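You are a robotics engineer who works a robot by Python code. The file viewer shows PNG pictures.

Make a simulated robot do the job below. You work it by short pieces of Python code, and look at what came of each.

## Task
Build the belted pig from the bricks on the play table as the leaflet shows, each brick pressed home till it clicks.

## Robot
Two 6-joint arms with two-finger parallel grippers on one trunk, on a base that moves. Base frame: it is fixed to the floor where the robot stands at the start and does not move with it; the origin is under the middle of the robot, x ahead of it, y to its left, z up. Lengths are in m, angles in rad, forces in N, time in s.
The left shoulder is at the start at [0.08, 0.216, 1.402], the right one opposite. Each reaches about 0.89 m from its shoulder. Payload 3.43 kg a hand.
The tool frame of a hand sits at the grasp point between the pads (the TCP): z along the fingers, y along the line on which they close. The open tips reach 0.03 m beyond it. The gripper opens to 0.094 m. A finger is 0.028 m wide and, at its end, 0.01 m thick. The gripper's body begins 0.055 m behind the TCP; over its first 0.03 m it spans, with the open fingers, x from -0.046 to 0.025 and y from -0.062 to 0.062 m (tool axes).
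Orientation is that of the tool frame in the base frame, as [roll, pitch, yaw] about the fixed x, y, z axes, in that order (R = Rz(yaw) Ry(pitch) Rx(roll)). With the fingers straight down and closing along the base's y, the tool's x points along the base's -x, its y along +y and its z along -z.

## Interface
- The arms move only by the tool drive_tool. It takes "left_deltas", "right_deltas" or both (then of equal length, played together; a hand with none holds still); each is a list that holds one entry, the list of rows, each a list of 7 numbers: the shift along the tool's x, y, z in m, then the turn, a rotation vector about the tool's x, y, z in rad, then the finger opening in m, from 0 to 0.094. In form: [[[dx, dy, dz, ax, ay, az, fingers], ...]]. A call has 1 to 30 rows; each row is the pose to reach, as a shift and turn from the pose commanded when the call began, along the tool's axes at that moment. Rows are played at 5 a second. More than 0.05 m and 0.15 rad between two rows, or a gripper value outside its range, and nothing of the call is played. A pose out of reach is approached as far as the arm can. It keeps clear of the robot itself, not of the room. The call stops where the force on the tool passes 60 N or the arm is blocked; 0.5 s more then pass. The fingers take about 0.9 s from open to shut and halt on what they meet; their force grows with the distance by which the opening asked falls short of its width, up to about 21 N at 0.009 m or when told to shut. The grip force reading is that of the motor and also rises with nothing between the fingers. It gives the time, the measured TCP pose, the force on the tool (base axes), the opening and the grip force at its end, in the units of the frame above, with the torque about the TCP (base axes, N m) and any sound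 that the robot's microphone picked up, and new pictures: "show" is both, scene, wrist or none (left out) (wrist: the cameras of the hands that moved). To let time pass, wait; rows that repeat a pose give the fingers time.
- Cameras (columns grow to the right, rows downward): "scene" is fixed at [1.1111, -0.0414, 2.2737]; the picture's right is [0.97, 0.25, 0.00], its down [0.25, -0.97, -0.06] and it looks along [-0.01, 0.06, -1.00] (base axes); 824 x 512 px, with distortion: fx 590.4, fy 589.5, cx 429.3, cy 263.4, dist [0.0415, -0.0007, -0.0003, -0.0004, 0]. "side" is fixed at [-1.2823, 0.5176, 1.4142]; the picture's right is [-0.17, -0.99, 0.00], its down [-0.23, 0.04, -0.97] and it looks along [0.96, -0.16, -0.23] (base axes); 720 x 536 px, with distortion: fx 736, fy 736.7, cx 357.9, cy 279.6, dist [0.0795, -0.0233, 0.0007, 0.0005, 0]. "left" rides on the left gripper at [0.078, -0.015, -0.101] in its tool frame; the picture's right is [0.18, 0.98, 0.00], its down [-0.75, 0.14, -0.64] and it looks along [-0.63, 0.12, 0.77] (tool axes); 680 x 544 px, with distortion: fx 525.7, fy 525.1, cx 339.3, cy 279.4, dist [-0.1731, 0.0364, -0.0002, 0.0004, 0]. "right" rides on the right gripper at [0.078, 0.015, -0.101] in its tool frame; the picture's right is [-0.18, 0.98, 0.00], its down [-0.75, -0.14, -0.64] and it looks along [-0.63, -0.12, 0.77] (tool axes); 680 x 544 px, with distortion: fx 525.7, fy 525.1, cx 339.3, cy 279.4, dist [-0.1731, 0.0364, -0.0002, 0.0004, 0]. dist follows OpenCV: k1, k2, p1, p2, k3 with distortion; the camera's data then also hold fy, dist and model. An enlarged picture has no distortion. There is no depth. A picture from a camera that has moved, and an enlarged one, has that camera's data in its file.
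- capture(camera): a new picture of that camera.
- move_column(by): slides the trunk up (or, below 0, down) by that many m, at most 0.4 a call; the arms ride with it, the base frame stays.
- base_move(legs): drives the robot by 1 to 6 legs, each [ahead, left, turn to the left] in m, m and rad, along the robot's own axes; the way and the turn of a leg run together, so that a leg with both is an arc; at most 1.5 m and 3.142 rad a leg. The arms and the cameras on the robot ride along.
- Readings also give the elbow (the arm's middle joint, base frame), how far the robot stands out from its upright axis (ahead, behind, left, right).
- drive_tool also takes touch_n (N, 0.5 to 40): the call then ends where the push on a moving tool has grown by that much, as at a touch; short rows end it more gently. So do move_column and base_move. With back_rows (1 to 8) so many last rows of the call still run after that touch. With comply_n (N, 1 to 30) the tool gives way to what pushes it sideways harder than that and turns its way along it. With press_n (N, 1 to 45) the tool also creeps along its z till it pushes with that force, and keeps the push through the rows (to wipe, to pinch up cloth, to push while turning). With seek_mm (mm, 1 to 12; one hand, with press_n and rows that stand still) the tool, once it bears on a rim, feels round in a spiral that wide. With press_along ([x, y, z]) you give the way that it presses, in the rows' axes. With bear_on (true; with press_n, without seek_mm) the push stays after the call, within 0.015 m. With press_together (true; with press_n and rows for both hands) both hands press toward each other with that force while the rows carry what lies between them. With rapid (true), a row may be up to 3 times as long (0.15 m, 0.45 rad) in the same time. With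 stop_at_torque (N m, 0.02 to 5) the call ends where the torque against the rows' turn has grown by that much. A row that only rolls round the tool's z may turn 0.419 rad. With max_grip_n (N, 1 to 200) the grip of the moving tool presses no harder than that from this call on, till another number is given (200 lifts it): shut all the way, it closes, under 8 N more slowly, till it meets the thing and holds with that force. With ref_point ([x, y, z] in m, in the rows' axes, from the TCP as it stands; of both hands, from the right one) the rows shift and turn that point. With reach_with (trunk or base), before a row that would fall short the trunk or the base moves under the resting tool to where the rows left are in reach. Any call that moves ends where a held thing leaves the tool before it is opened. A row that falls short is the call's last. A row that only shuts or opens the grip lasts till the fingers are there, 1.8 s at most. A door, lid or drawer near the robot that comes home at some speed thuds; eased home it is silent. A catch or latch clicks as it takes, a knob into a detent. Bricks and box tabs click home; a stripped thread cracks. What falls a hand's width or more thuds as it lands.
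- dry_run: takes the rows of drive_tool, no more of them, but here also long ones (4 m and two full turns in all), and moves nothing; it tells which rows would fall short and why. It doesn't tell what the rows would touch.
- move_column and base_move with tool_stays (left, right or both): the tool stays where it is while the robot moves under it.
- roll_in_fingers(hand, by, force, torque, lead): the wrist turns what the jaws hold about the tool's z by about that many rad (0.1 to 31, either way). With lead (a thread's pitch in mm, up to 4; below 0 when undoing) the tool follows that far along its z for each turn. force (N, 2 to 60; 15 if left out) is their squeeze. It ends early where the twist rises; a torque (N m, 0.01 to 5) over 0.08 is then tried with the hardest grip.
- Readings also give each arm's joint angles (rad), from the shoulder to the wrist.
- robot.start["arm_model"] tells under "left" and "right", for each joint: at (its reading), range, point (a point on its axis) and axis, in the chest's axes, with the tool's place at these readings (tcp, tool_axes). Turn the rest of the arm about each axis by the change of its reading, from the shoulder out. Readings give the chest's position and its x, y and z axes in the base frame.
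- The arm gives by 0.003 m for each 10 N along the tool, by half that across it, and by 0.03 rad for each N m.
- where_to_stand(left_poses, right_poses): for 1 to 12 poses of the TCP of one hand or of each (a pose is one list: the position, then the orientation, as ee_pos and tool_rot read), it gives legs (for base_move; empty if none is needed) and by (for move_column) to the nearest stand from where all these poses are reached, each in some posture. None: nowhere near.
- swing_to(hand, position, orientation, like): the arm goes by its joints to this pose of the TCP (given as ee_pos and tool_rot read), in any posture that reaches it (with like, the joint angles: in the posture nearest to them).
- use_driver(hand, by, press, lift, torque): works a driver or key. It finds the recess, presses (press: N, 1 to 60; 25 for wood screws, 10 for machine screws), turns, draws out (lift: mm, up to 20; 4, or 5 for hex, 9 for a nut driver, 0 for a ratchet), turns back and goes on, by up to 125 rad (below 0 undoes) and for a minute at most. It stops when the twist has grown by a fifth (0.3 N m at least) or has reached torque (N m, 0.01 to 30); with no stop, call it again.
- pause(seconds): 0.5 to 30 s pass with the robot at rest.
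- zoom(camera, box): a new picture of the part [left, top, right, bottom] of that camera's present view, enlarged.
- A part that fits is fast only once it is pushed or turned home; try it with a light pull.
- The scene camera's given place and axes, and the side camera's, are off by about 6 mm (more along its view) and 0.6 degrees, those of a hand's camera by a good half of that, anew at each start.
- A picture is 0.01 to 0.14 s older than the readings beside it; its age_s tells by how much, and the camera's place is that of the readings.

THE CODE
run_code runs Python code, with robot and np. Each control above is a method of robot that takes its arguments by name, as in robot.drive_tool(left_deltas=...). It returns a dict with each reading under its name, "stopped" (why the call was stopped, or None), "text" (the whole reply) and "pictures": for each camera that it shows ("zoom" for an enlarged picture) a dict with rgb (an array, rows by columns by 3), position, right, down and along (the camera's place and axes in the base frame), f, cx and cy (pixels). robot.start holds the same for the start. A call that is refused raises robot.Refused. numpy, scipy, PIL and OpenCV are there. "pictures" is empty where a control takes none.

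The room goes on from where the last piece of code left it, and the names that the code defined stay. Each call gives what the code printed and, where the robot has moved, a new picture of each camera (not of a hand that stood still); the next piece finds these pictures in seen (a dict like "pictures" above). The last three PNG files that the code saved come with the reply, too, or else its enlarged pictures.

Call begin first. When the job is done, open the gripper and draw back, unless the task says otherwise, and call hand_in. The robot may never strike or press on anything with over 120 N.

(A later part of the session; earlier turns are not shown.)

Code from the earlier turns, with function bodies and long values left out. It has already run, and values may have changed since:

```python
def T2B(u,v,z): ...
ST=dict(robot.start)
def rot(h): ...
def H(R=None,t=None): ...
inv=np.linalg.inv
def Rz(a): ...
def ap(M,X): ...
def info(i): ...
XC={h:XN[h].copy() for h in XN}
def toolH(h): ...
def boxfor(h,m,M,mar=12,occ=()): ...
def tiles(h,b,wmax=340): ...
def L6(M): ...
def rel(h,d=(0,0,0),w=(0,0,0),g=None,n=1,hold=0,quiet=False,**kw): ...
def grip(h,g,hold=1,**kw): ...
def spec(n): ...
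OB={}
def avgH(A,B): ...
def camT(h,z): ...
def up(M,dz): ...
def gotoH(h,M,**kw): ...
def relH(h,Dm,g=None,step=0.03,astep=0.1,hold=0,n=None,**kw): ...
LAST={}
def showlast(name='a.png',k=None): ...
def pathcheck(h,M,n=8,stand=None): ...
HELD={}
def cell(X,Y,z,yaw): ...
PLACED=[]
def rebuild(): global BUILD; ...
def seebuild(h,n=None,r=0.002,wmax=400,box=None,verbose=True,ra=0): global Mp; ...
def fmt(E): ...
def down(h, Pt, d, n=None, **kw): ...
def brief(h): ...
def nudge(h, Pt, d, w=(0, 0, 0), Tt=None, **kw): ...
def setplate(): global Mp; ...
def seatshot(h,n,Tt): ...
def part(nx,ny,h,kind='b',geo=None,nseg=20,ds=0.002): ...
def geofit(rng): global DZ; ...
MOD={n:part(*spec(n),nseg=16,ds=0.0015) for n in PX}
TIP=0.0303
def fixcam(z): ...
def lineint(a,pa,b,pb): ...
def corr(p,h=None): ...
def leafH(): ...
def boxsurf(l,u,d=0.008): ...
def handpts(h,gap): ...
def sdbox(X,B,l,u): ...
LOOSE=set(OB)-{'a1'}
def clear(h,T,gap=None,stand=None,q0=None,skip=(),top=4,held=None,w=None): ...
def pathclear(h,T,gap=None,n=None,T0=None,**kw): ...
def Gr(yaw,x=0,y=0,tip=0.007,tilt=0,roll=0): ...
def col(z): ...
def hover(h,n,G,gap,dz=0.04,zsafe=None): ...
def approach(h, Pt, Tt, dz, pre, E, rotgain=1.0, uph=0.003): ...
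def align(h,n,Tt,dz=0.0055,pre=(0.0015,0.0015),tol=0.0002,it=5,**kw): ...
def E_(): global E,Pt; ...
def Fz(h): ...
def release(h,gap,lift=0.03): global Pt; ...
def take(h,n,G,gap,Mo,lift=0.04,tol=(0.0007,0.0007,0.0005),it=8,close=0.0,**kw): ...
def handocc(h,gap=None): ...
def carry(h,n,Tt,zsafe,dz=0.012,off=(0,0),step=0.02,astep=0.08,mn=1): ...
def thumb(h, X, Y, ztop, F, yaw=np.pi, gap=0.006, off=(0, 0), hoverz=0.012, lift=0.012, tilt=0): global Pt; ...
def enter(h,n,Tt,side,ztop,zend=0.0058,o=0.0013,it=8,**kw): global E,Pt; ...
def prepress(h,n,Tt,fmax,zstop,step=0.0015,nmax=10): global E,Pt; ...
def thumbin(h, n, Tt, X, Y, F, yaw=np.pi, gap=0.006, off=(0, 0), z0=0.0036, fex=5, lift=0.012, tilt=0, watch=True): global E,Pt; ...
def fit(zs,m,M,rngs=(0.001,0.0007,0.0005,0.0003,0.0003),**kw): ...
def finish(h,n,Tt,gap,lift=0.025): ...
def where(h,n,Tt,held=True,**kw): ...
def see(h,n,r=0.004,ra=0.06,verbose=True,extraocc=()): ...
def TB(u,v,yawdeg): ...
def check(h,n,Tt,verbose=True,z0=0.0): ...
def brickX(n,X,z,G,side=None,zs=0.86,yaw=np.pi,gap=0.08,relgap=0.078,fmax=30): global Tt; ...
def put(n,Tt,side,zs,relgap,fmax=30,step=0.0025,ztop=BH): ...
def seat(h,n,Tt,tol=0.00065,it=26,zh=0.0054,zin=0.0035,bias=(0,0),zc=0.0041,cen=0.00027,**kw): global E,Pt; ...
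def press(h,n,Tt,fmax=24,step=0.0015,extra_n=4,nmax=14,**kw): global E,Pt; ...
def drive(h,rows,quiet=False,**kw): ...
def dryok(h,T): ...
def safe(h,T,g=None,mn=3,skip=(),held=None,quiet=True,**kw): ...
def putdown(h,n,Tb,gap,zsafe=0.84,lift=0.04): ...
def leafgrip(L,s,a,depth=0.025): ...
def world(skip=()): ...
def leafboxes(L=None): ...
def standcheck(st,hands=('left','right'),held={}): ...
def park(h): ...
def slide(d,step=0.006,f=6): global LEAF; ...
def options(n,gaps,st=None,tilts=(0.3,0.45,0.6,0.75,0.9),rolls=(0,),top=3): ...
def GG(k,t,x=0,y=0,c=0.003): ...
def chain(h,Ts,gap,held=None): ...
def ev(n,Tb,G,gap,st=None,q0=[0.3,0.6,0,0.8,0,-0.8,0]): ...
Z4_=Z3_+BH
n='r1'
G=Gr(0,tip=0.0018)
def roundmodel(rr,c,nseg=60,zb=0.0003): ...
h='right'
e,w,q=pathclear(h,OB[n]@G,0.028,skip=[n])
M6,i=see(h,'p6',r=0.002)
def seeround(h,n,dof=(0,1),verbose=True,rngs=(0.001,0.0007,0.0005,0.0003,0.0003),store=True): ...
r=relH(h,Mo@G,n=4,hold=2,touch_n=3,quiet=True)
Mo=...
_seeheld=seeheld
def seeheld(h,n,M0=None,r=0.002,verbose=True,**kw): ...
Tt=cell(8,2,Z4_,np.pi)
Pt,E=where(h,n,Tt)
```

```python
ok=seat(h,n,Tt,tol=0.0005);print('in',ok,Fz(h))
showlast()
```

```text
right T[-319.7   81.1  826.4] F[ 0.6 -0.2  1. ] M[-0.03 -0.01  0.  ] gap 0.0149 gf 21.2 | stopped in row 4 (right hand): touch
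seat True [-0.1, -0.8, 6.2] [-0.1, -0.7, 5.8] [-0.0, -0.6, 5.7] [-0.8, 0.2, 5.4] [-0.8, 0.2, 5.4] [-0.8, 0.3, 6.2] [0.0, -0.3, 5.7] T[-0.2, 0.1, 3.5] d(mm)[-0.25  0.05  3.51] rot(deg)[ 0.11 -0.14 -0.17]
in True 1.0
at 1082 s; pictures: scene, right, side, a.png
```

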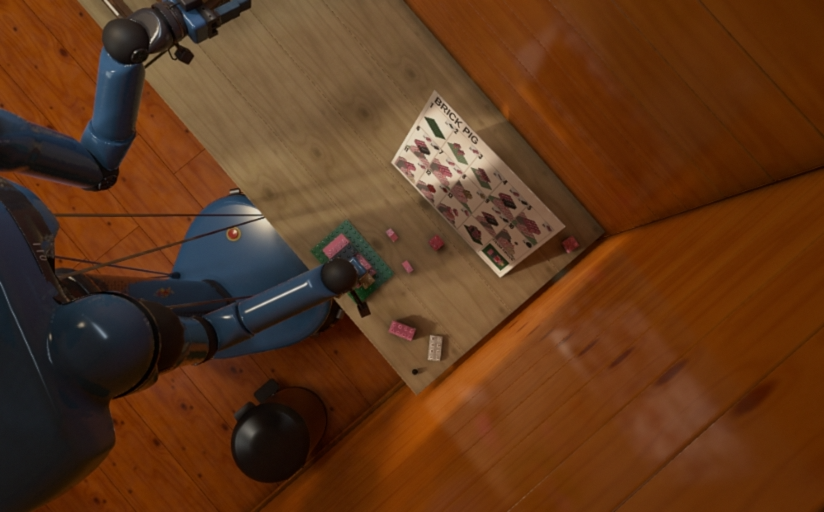

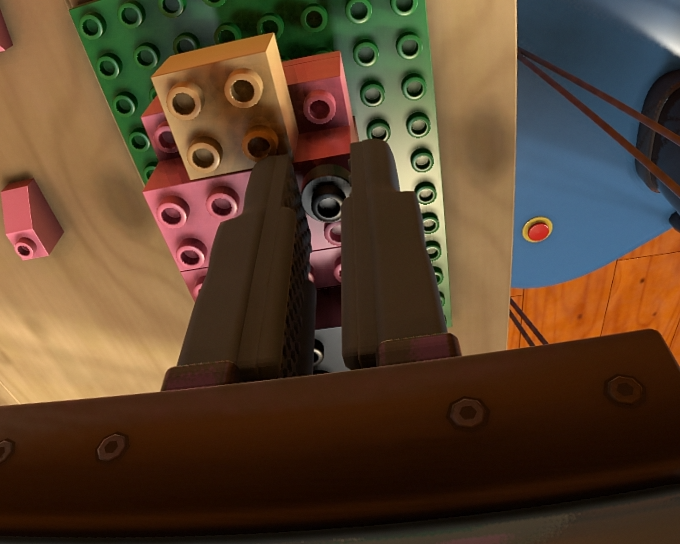

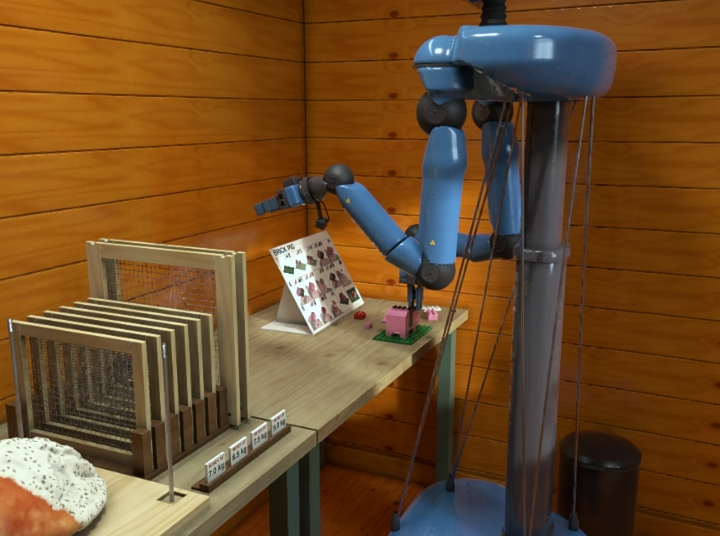

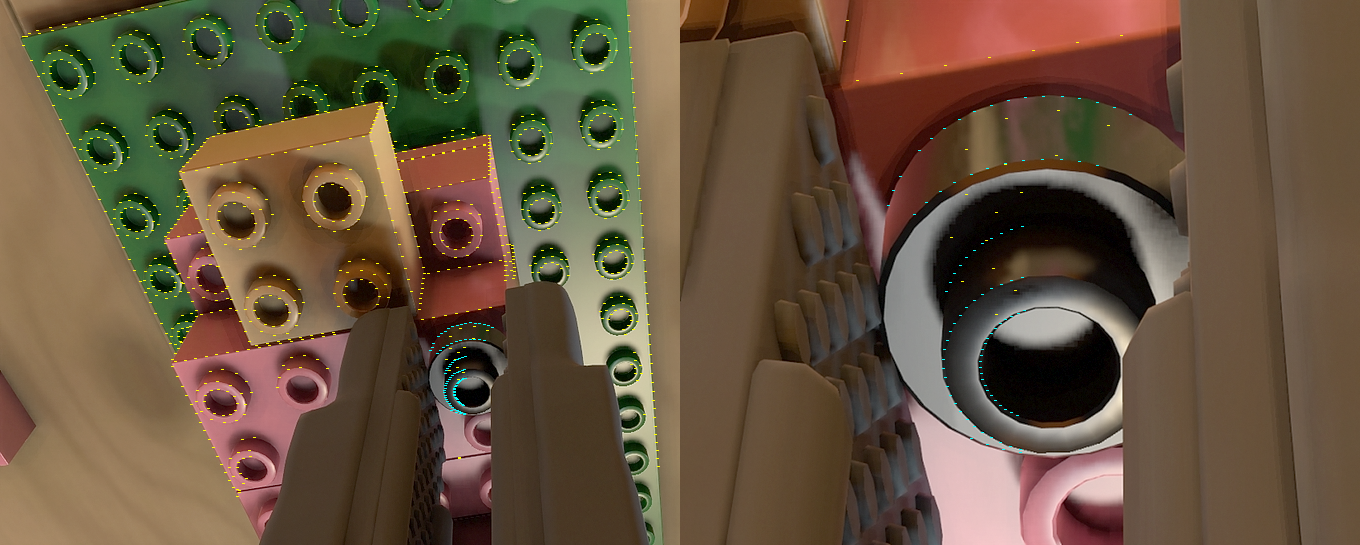

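```python
for k in range(5):
    r=down(h,Pt,0.0007,n=3);Pt,E=where(h,n,Tt,r=0.001)
    if Fz(h)>5 or E[2,3]<0.0022 or 'click' in r['text']:break
seeround(h,n,(0,1,2,3,4),store=False)
showlast()
```

```text
right T[-319.7   81.1  826.3] F[ 0.1 -0.   0.1] M[-0.03  0.   -0.02] gap 0.0149 gf 21.0 | 
  err d(mm)[-0.25  0.05  3.49] rot(deg)[ 0.11 -0.14 -0.16] | plate T[-360.12  104.46  720.03] rpy[-0.06  0.11  0.67] 0.72 | held 0.86
right T[-319.6   80.5  825.7] F[ 0.1 -0.9  1.8] M[0.   0.   0.03] gap 0.0149 gf 20.8 | 
  err d(mm)[-0.26  0.12  2.7 ] rot(deg)[ 0.05 -0.15  0.06] | plate T[-360.27  103.95  720.74] rpy[-0.05  0.17  0.39] 0.72 | held 0.89
right T[-319.5   80.5  825.7] F[ 0.2 -1.   1.5] M[-0.03  0.05  0.  ] gap 0.0149 gf 21.3 | 
  err d(mm)[-0.27  0.11  2.68] rot(deg)[ 0.01 -0.15  0.07] | plate T[-360.22  104.02  720.77] rpy[-0.02  0.17  0.39] 0.72 | held 0.87
right T[-319.6   80.5  825.7] F[-0.3 -1.2  3.2] M[-0.03 -0.01  0.  ] gap 0.0149 gf 20.7 | 
  err d(mm)[-0.27  0.1   2.62] rot(deg)[ 0.08 -0.16  0.06] | plate T[-360.27  104.04  720.8 ] rpy[0.   0.18 0.4 ] 0.72 | held 0.86
right T[-319.9   80.9  825.6] F[-0.4 -1.5  5.6] M[ 0.01 -0.01  0.02] gap 0.0149 gf 21.0 | 
  err d(mm)[-0.28  0.12  2.56] rot(deg)[ 0.19 -0.22  0.05] | plate T[-360.06  104.05  720.03] rpy[-0.01  0.13  0.47] 0.73 | held 0.88
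held r1 (0, 1, 2, 3, 4) tip in part [ 0.15 -0.28  1.98] tool z in part [ 0.8  -1.12] {'n': 133, 'inl': 0.91, 'rms': 0.055}
at 1088 s; pictures: scene, side, a.png
```

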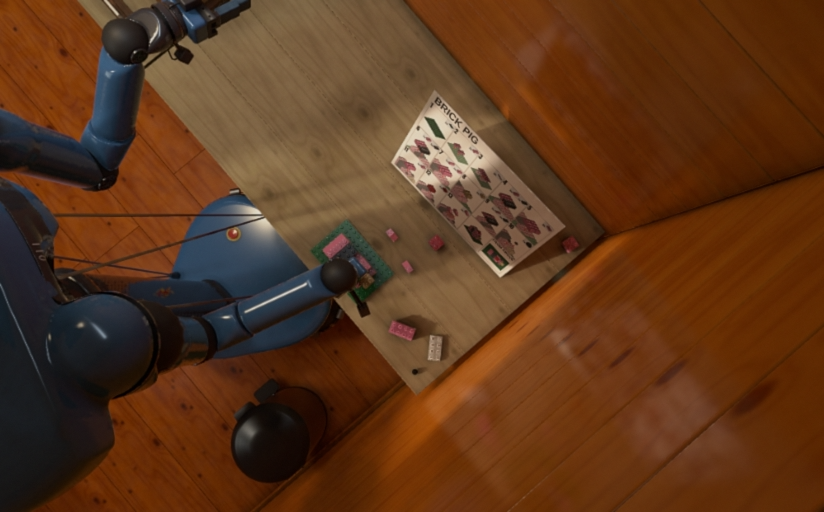

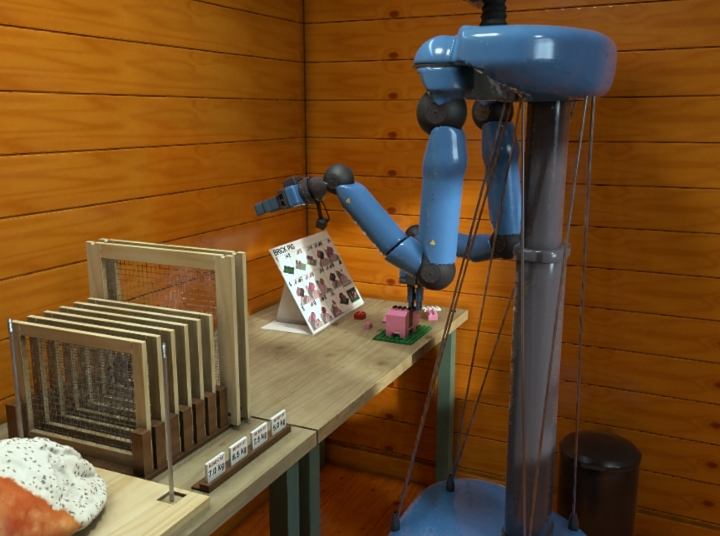

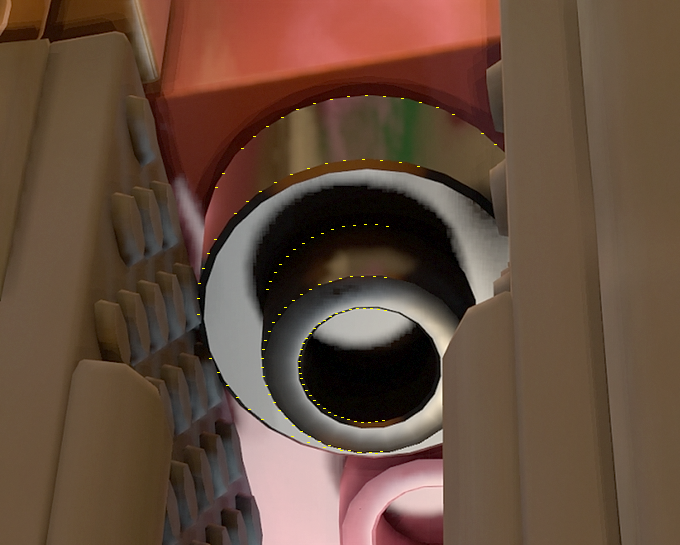

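```python
down(h,Pt,-0.0014,n=2);Pt,E=where(h,n,Tt,r=0.001)
rel(h,g=0.019,hold=2);rel(h,g=0.024,hold=1)
down(h,Pt,-0.016,n=6)
Pt,E=check(h,n,Tt,z0=0.0026)
showlast()
```

```text
right T[-320.1   80.5  825.6] F[-0.4  0.   1.7] M[ 0.05 -0.02  0.04] gap 0.0149 gf 21.1 | 
  err d(mm)[-0.28  0.11  2.54] rot(deg)[ 0.13 -0.2   0.15] | plate T[-360.24  103.76  720.08] rpy[0.04 0.12 0.37] 0.72 | held 0.87
right T[-318.8   78.7  825. ] F[-0.1  0.4  0.8] M[ 0.04  0.   -0.02] gap 0.0189 gf 0.1 | 
right T[-318.8   78.7  825. ] F[ 0.5 -0.1  0.5] M[ 0.   -0.02  0.  ] gap 0.024 gf 0.0 | 
right T[-319.7   81.   840.1] F[-0.  -0.3 -0. ] M[-0.02 -0.02 -0.04] gap 0.024 gf 0.0 | 
check r1 d(mm)[ 0.14 -0.16  3.28] rot(deg)[ 0.49 -0.05  0.  ] {'n': 223, 'inl': 0.85, 'rms': 0.055} | plate T[-359.13  106.12  719.6 ] rpy[0.   0.   1.09] 0.77
at 1092 s; pictures: scene, right, side, a.png
```

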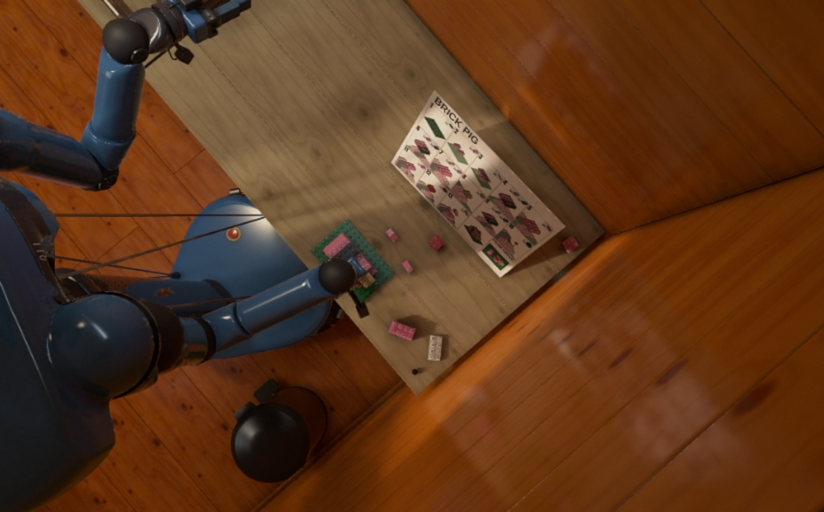

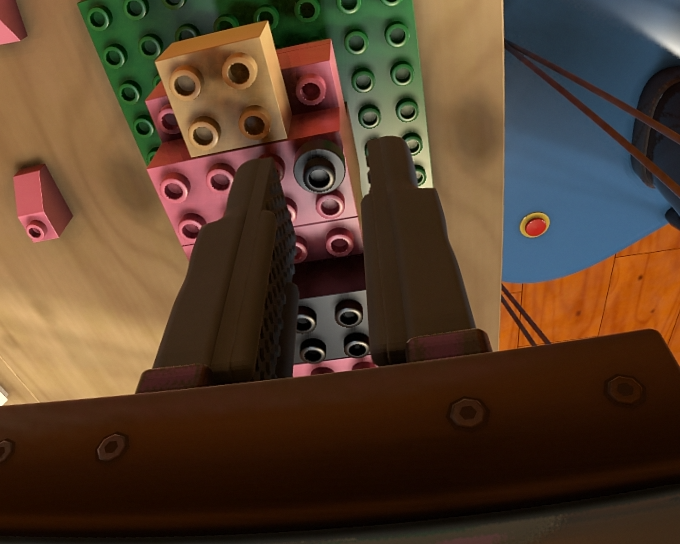

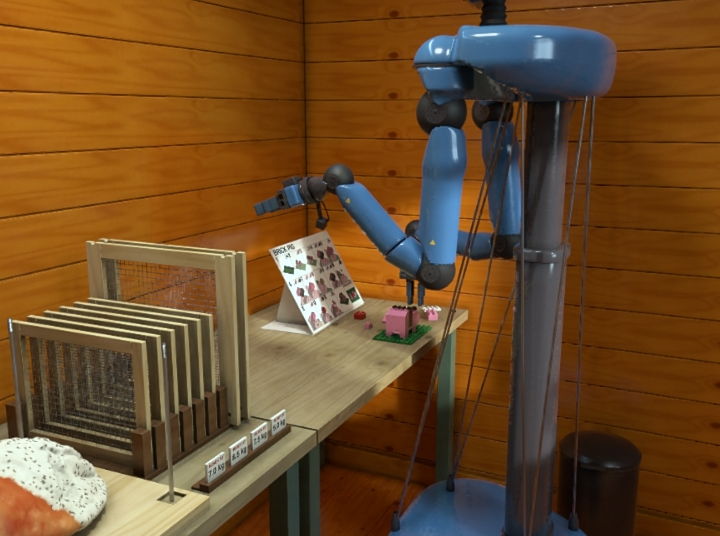

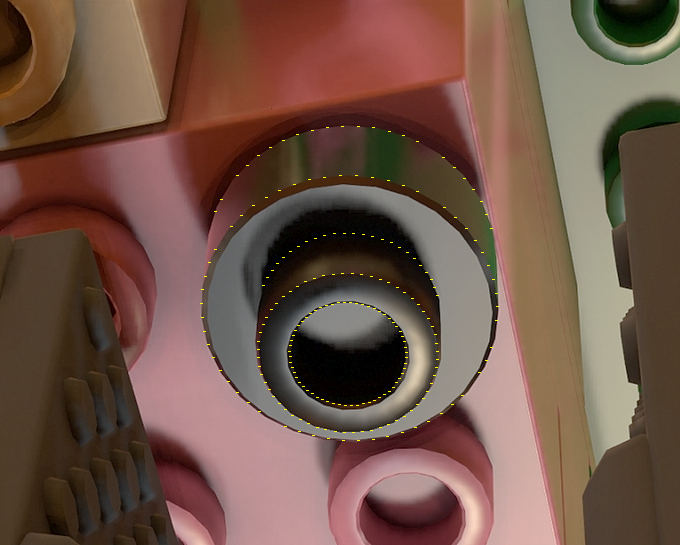

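```python
safe(h,up(toolH(h),0.006),mn=-5)
c=thumbin(h,n,Tt,8,2,8,gap=0.002,z0=0.003,fex=4);print('click',c)
rel(h,g=0.03,hold=1,quiet=True)
Pt,E=check(h,n,Tt,z0=0.001)
showlast()
```

```text
right T[-319.8   83.6  833.3] F[-0.3 -0.6 -0.2] M[-0.01  0.02  0.03] gap 0.0021 gf 0.1 | stopped in row 6 (right hand): touch
   F 2.4 tip over seated stud top 2.36 xy [-0.5  1.1]
   F 3.4 tip over seated stud top 1.35 xy [-0.8  0.9]
right T[-320.9   83.1  830.8] F[0.8 0.4 3.4] M[-0.01 -0.02  0.  ] gap 0.0022 gf 0.5 | heard: click
   F 3.4 tip over seated stud top 0.3 xy [-0.6  1.1]
   F 8.9 tip over seated stud top 0.11 xy [-0.5  1.1]
click True
check r1 d(mm)[ 0.17 -0.1   0.53] rot(deg)[0.11 0.07 0.  ] {'n': 224, 'inl': 0.87, 'rms': 0.059} | plate T[-359.5  106.1  719.6] rpy[0.   0.   1.12] 0.78
at 1103 s; pictures: scene, right, side, a.png
```

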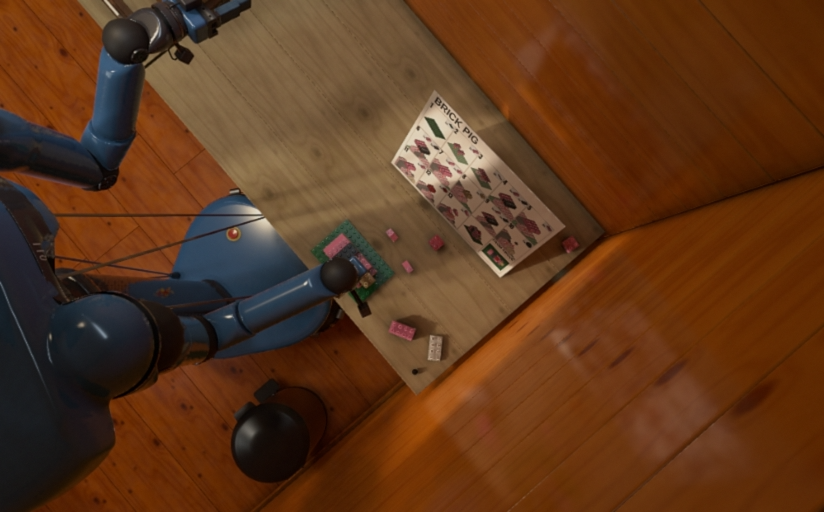

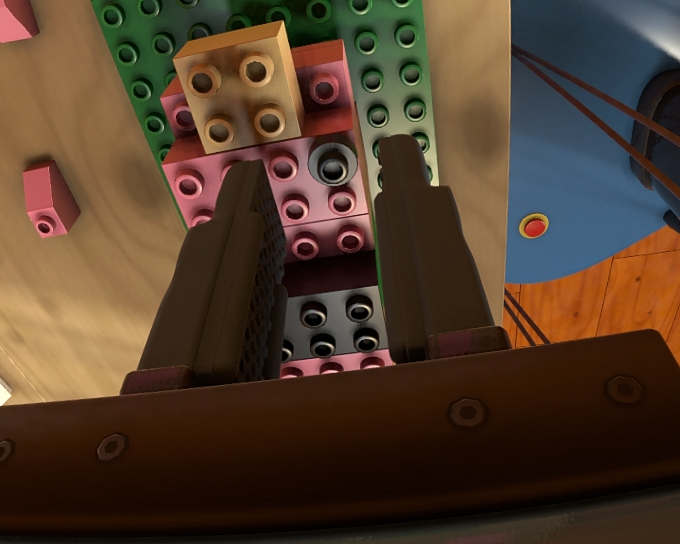

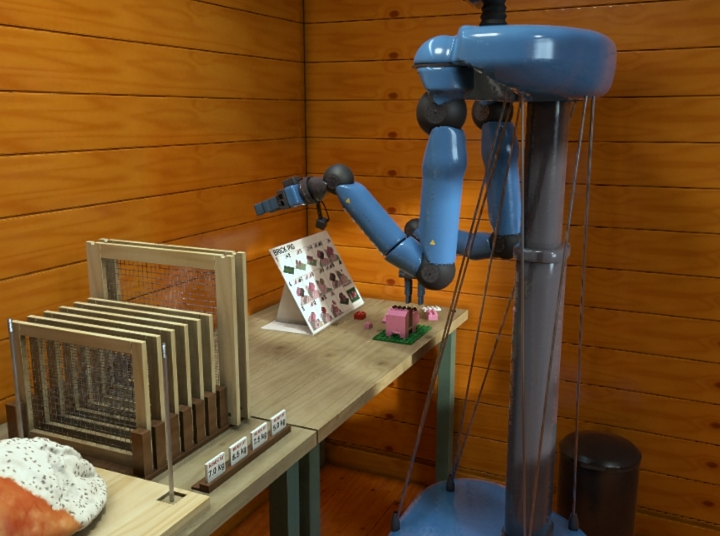

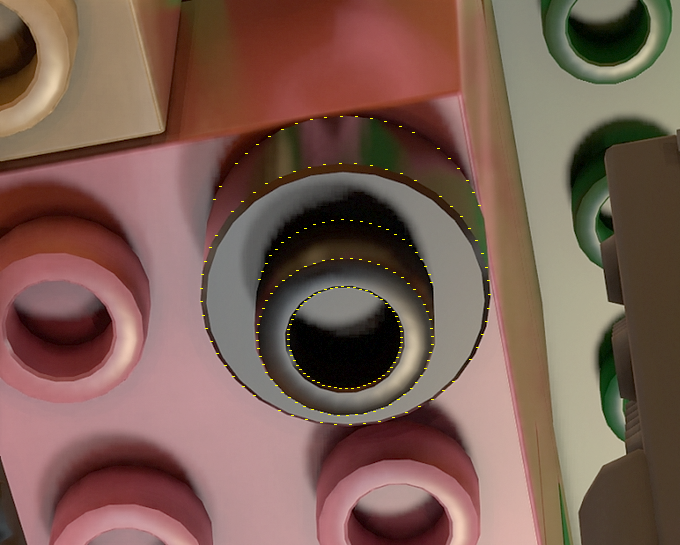

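```python
PLACED.append((n,Tt.copy()));rebuild()
n='r2';R0=TB(0,0,0)[:3,:3];OB[n]=H(R0,OB[n][:3,3]);G=Gr(0,x=-0.004,tip=0.0020)
T0=toolH(h);safe(h,up(T0,0.885-T0[2,3]),mn=-5)
safe(h,H(Rz(np.radians(90))@R0@G[:3,:3],T2B(-0.2,0.07,0.885)),g=0.026)
col(1.38)
print(ev(n,OB[n],G,0.026))
Tg=up(OB[n]@H(None,[-0.04,0,0])@G,0.05)
safe(h,up(Tg@H(None,[0.04,0,0]),0.07),g=0.026,quiet=False)
safe(h,Tg,g=0.026,quiet=False,hold=1)
Mo,i=see(h,n);showlast()
```

```text
column 1.3817 None 
(0.0, [1.04, 0.16, 1.3, -0.0, -1.46, 0.54], [(14.1, 'body', 'wallR'), (20.9, 'finger', 'white')])
clear [(77.3, 'finger', 'pig-tan'), (78.7, 'finger', 'pigstuds-tan'), (84.2, 'finger', 'p6')]
right T[-115.7   43.   871. ] F[ 0.2 -0.3 -0.1] M[-0.03 -0.05  0.  ] gap 0.0261 gf 0.1 | 
clear [(37.1, 'finger', 'p6'), (47.6, 'finger', 'r2'), (52.1, 'finger', 'table')]
right T[-81.7  42.9 802.4] F[ 0.4 -1.1  0.3] M[ 0.03 -0.   -0.02] gap 0.0261 gf 0.0 | 
see r2 T[-34.85  43.8  719.62] rpy[0. 0. 0.] {'n': 94, 'inl': 0.96, 'rms': 0.053}
at 1112 s; pictures: scene, right, left, side, a.png
```

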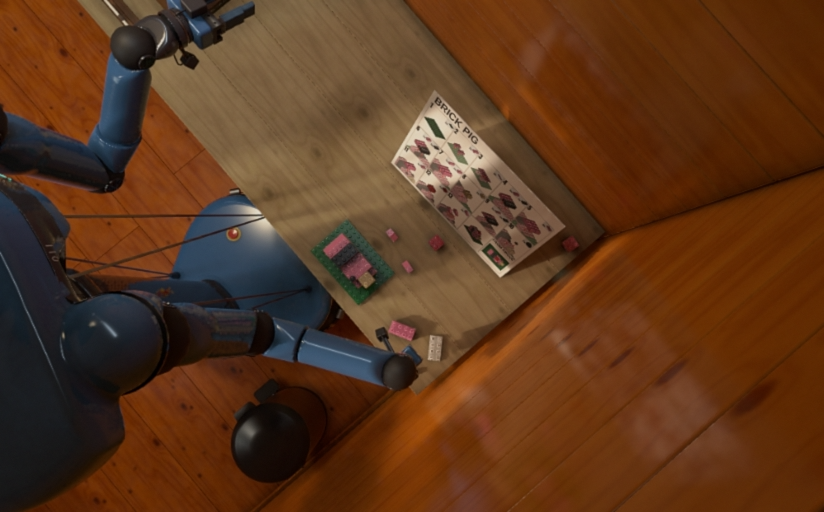

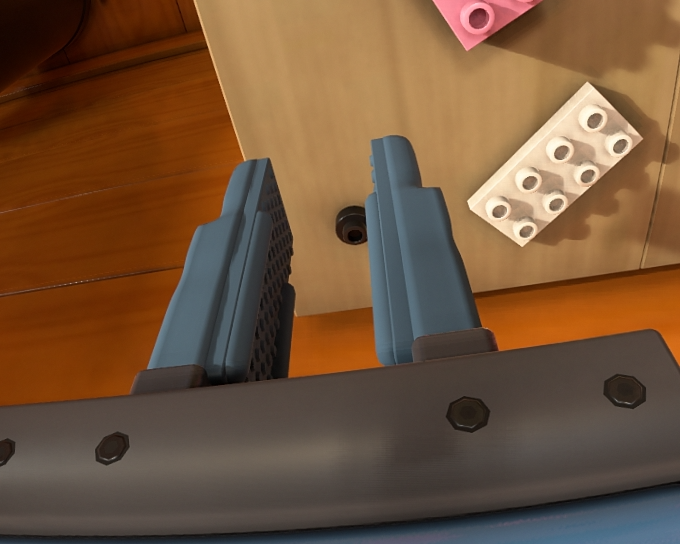

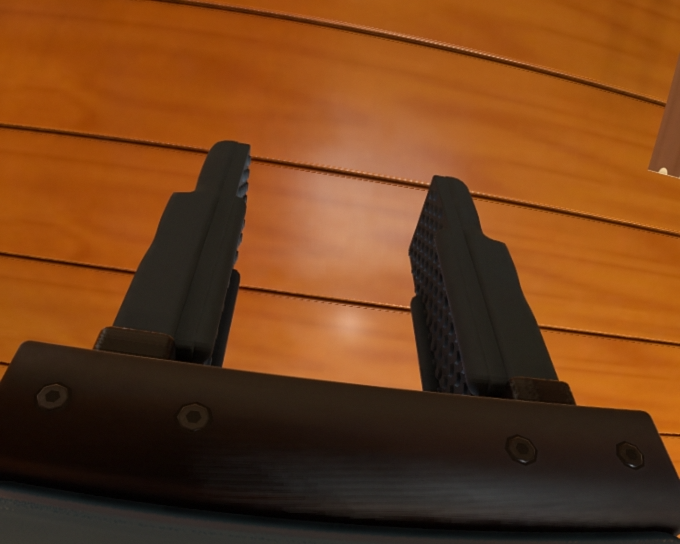

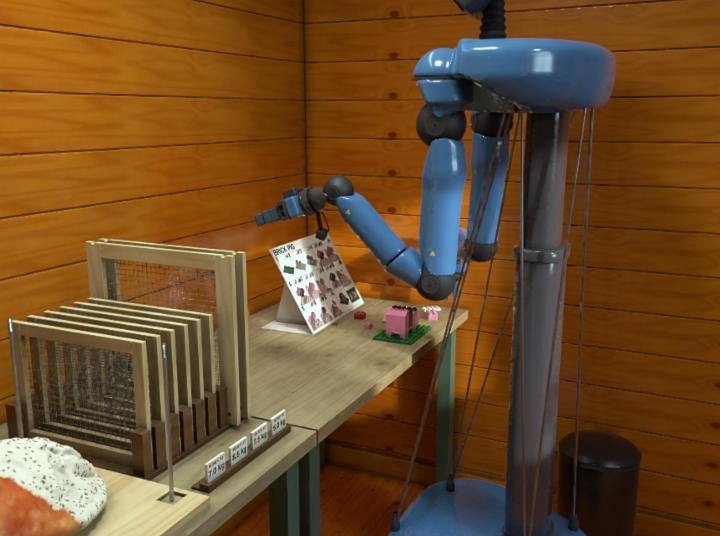

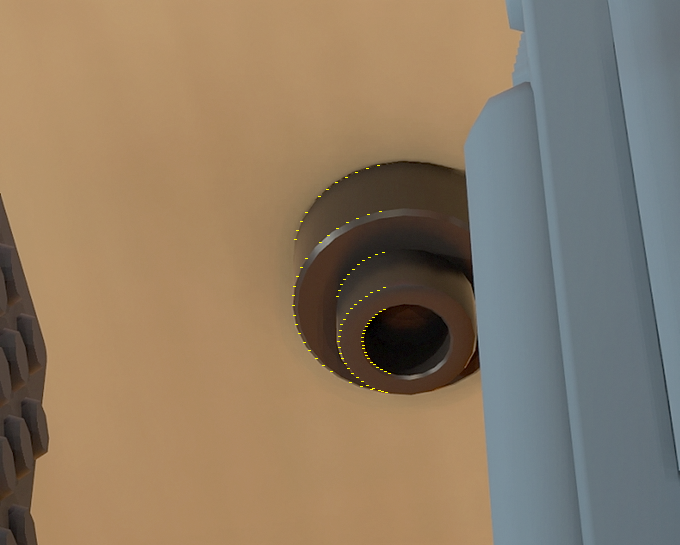

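```python
Tg=up(OB[n]@G,0.02)
print(pathclear(h,Tg,0.026,skip=[n]))
r=relH(h,inv(toolH(h))@Tg,n=12,hold=1,touch_n=3);assert not r['stopped']
Mo,i=see(h,n,r=0.002)
r=relH(h,Mo@up(G,0.004),n=5,hold=1,touch_n=3);assert not r['stopped']
Mo,i=see(h,n,r=0.002);print(fmt(Mo@G));showlast()
```

```text
(np.float64(0.0), [(13.8, 'body', 'wallR'), (22.3, 'finger', 'table'), (26.2, 'finger', 'white')], array([ 1.0426,  0.1462,  0.    ,  1.3791,  0.0001, -1.5261,  0.5341]))
right T[-39.7  45.6 772.5] F[ 1.4 -0.1  0.3] M[ 0.   -0.02 -0.01] gap 0.0261 gf 0.0 | 
see r2 T[-35.82  43.54 720.2 ] rpy[-0.  0. -0.] {'n': 223, 'inl': 0.95, 'rms': 0.048}
right T[-40.   44.1 756.8] F[-0.1 -0.4 -0.3] M[ 0.01 -0.03 -0.02] gap 0.0261 gf 0.0 | 
see r2 T[-35.24  44.27 719.64] rpy[ 0.  0. -0.] {'n': 206, 'inl': 0.96, 'rms': 0.046}
d(mm)[-0.18 -0.02  4.41] rot(deg)[-0.12  0.01 -0.33]
at 1116 s; pictures: scene, right, side, a.png
```

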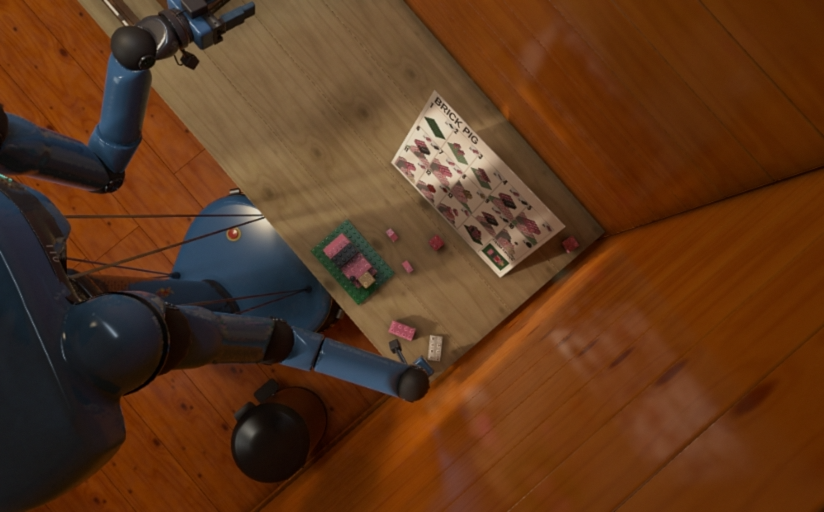

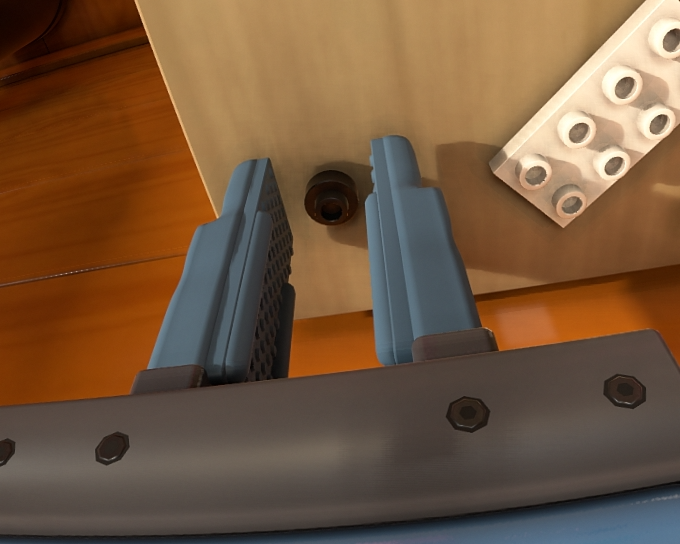

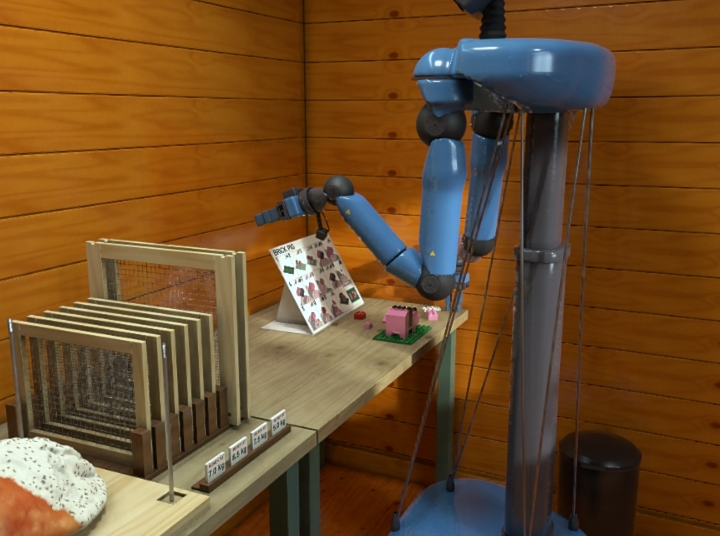

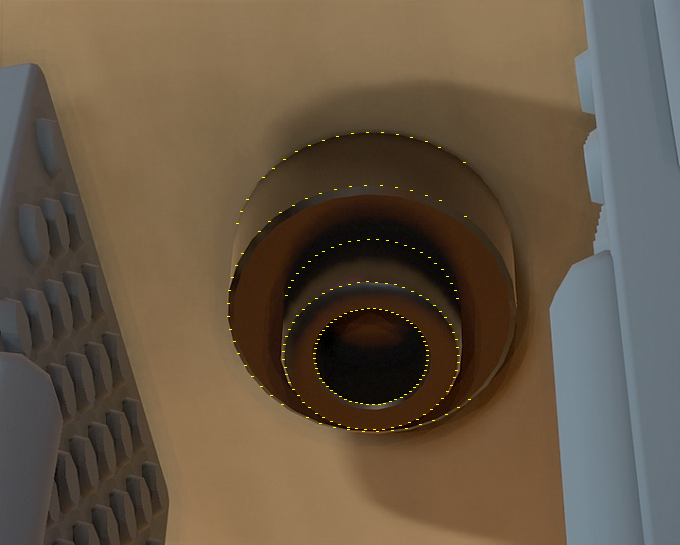

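```python
r=relH(h,Mo@G,n=4,hold=2,touch_n=3,quiet=True);print(r['stopped'])
for k in range(8):
    Mo,i=see(h,n,r=0.002,verbose=False);x=L6(Mo@G);print(fmt(Mo@G),i['inl'])
    if (np.abs(x[:3])<np.array([0.0012,0.0006,0.0004])).all() or k==7:break
    rel(h,x[:3]*0.6,hold=2,quiet=True)
grip(h,0,hold=2,max_grip_n=200);HELD[h]=Mo;LOOSE.discard(n)
for d in [(0,1),(0,1,2),(0,1,2,3,4)]: seeround(h,n,d,store=(d==(0,1)))
rel(h,rot(h).T@[0,0,0.03]+np.array([0.004,0,0]),n=5,hold=1)
for d in [(0,1),(0,1,2),(0,1,2,3,4)]: seeround(h,n,d,store=(d==(0,1)))
showlast()
```

```text
None
d(mm)[-0.18 -0.38 -0.77] rot(deg)[-0.1  -0.01  0.2 ] 0.95
d(mm)[-0.11 -0.37 -0.76] rot(deg)[-0.1  -0.01  0.19] 0.96
d(mm)[-0.02 -0.49 -0.02] rot(deg)[-0.13 -0.06  0.15] 0.95
right T[-39.4  44.9 751.2] F[-0.1 -0.1 -0.1] M[-0.    0.02 -0.01] gap 0.015 gf 21.0 | 
held r2 (0, 1) tip in part [-3.61 -0.22  1.98] tool z in part [-0.06 -0.13] {'n': 113, 'inl': 0.95, 'rms': 0.05}
held r2 (0, 1, 2) tip in part [-3.3  -0.32  1.47] tool z in part [-0.06 -0.13] {'n': 113, 'inl': 0.94, 'rms': 0.043}
held r2 (0, 1, 2, 3, 4) tip in part [-3.29 -0.34  1.48] tool z in part [ 0.15 -0.45] {'n': 113, 'inl': 0.93, 'rms': 0.045}
right T[-44.9  44.  783.7] F[ 0.4 -0.4  0.7] M[0.03 0.02 0.05] gap 0.015 gf 20.8 | 
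held r2 (0, 1) tip in part [-3.63 -0.18  1.98] tool z in part [-0.06 -0.13] {'n': 111, 'inl': 0.9, 'rms': 0.056}
held r2 (0, 1, 2) tip in part [-3.26 -0.31  1.36] tool z in part [-0.06 -0.13] {'n': 111, 'inl': 0.88, 'rms': 0.05}
held r2 (0, 1, 2, 3, 4) tip in part [-3.25 -0.3   1.34] tool z in part [ 0.09 -0.34] {'n': 113, 'inl': 0.89, 'rms': 0.06}
at 1122 s; pictures: scene, right, side, a.png
```

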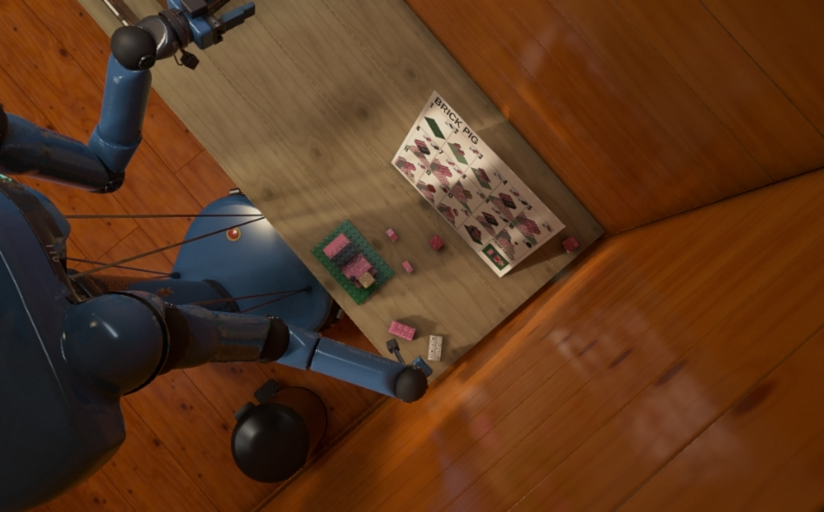

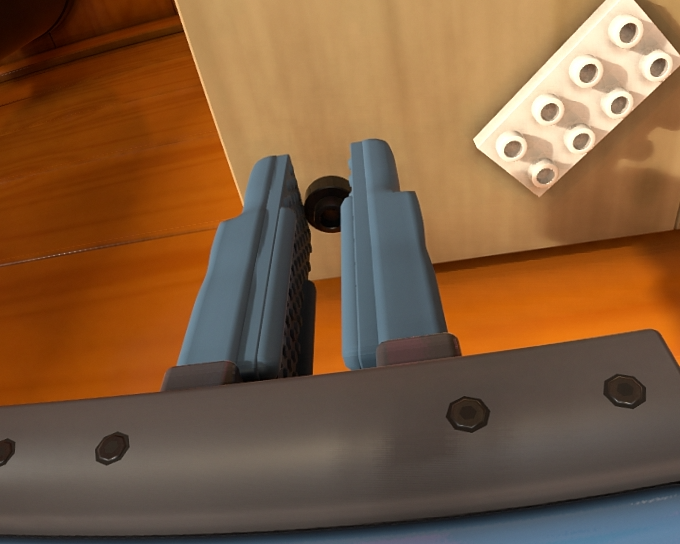

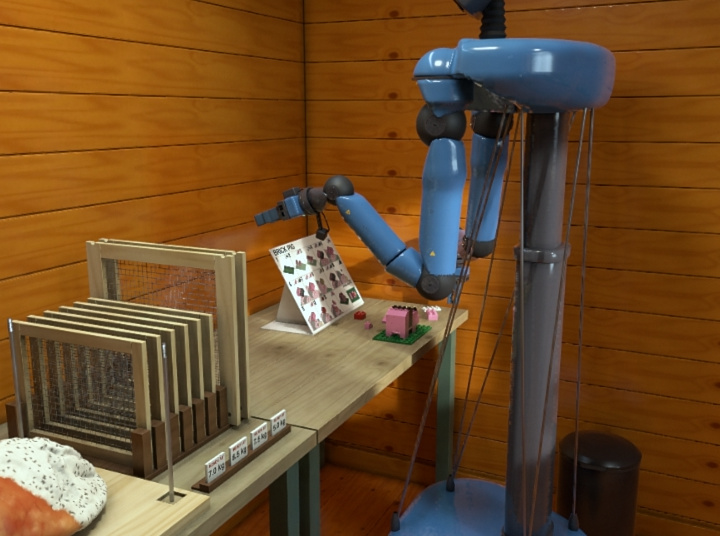

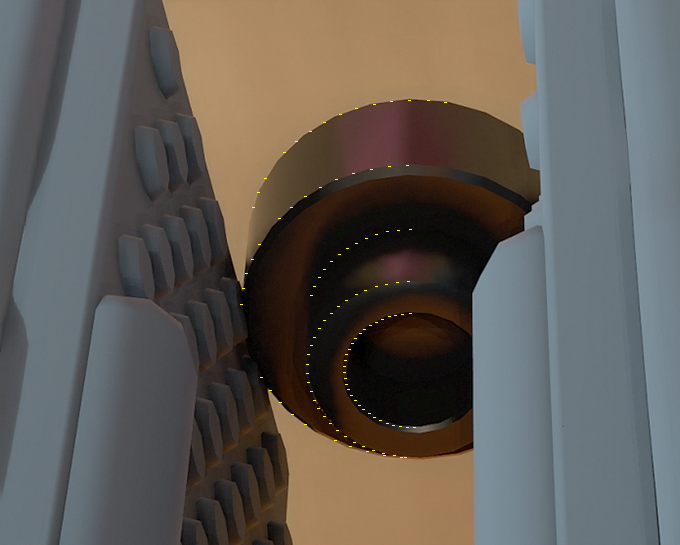

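```python
T0=toolH(h);hd=(n,HELD[h])
safe(h,H(T0[:3,:3],T2B(-0.075,0.045,0.84)),held=hd,step=0.012)
safe(h,H(T0[:3,:3],T2B(-0.15,0.06,0.86)),held=hd,step=0.015)
col(1.41)
safe(h,H(Rz(np.radians(90))@T0[:3,:3],T2B(-0.24,0.10,0.885)),held=hd,step=0.015,astep=0.08)
Tt=cell(8,5,Z4_,np.pi)
carry(h,n,Tt,0.875,step=0.015)
ok=seat(h,n,Tt,tol=0.0005,bias=(-0.00025,0.0001));print('in',ok,Fz(h))
showlast()
```

```text
column 1.4083 None 
right T[-318.3  129.9  826.1] F[1.  0.3 2.8] M[0. 0. 0.] gap 0.015 gf 20.9 | stopped in row 6 (right hand): touch
seat True [2.2, -2.3, 10.5] [-0.5, 1.7, 7.4] [-0.5, 1.7, 7.2] [-1.2, 1.0, 6.0] [-0.4, 0.5, 5.7] T[-1.2, -0.2, 3.5] T[-1.2, -0.2, 3.5] T[-0.5, 0.6, 3.3] d(mm)[-0.46  0.57  3.3 ] rot(deg)[-0.17 -0.29 -0.26]
in True 0.59
at 1142 s; pictures: scene, right, left, side
```

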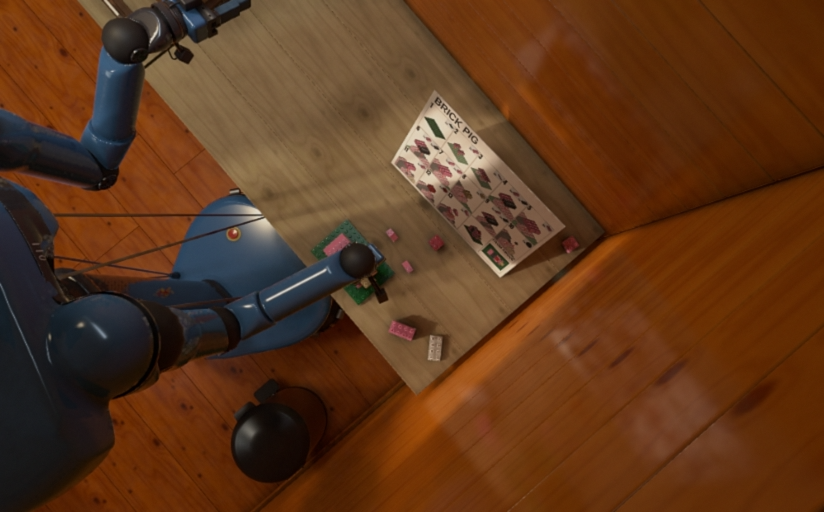

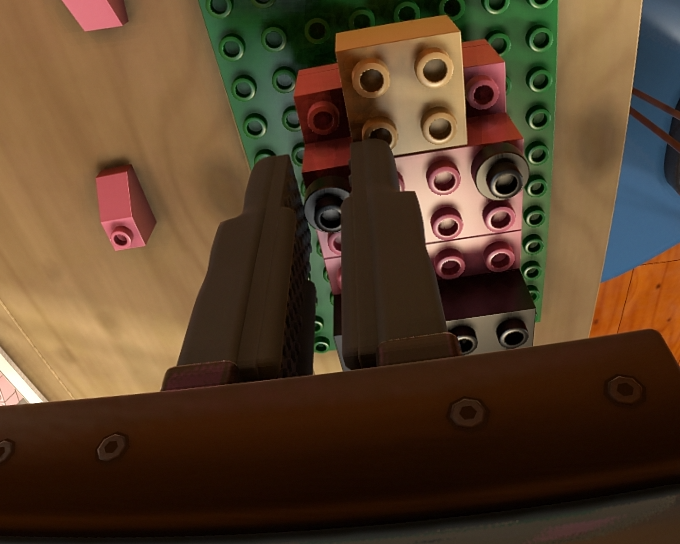

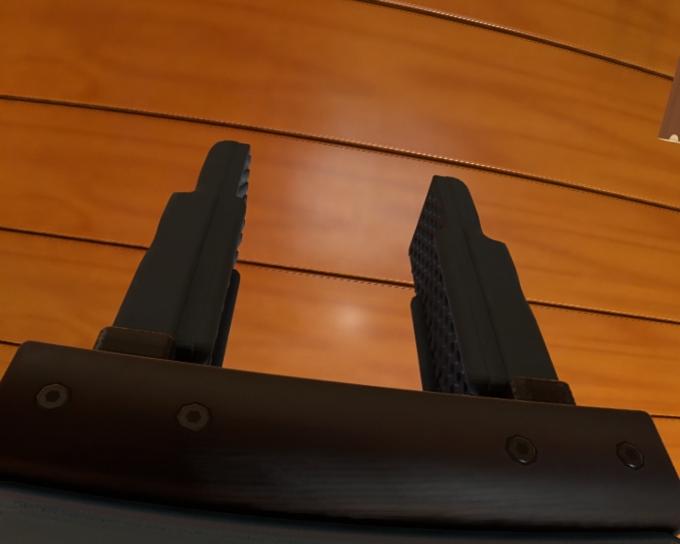

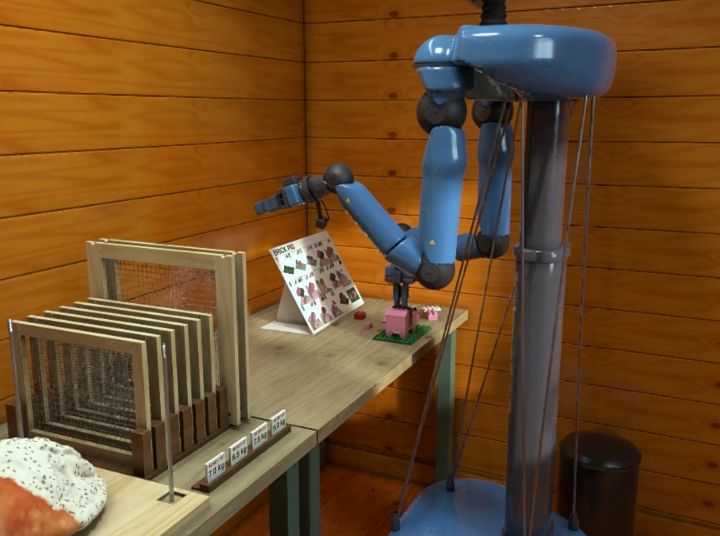

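```python
for k in range(4):
    r=down(h,Pt,0.0007,n=3);Pt,E=where(h,n,Tt,r=0.001)
    if Fz(h)>4 or E[2,3]<0.0022 or 'click' in r['text']:break
seeround(h,n,(0,1,2,3,4),store=False)
showlast()
```

```text
right T[-316.7  130.8  825.1] F[ 0.2 -0.7  1.4] M[ 0.03  0.03 -0.01] gap 0.015 gf 20.9 | 
  err d(mm)[-0.45  0.2   2.61] rot(deg)[-0.12 -0.31 -0.36] | plate T[-359.6   105.63  719.22] rpy[ 0.04 -0.    1.21] 0.76 | held 0.84
right T[-314.8  130.5  826.2] F[-0.9  0.5  0.7] M[0.04 0.04 0.02] gap 0.015 gf 21.1 | 
  err d(mm)[-0.41  0.15  2.61] rot(deg)[-0.08 -0.28 -0.14] | plate T[-358.25  105.87  720.85] rpy[0.05 0.09 1.  ] 0.77 | held 0.85
right T[-315.3  130.8  825.7] F[ 1.  -0.8  2.4] M[-0.05 -0.02  0.  ] gap 0.015 gf 20.6 | 
  err d(mm)[-0.45  0.16  2.17] rot(deg)[-0.19 -0.37 -0.16] | plate T[-358.47  105.77  720.38] rpy[0.09 0.02 1.  ] 0.77 | held 0.85
held r2 (0, 1, 2, 3, 4) tip in part [-3.42 -0.33  1.73] tool z in part [ 0.58 -1.33] {'n': 115, 'inl': 0.89, 'rms': 0.064}
at 1145 s; pictures: scene, side, a.png
```

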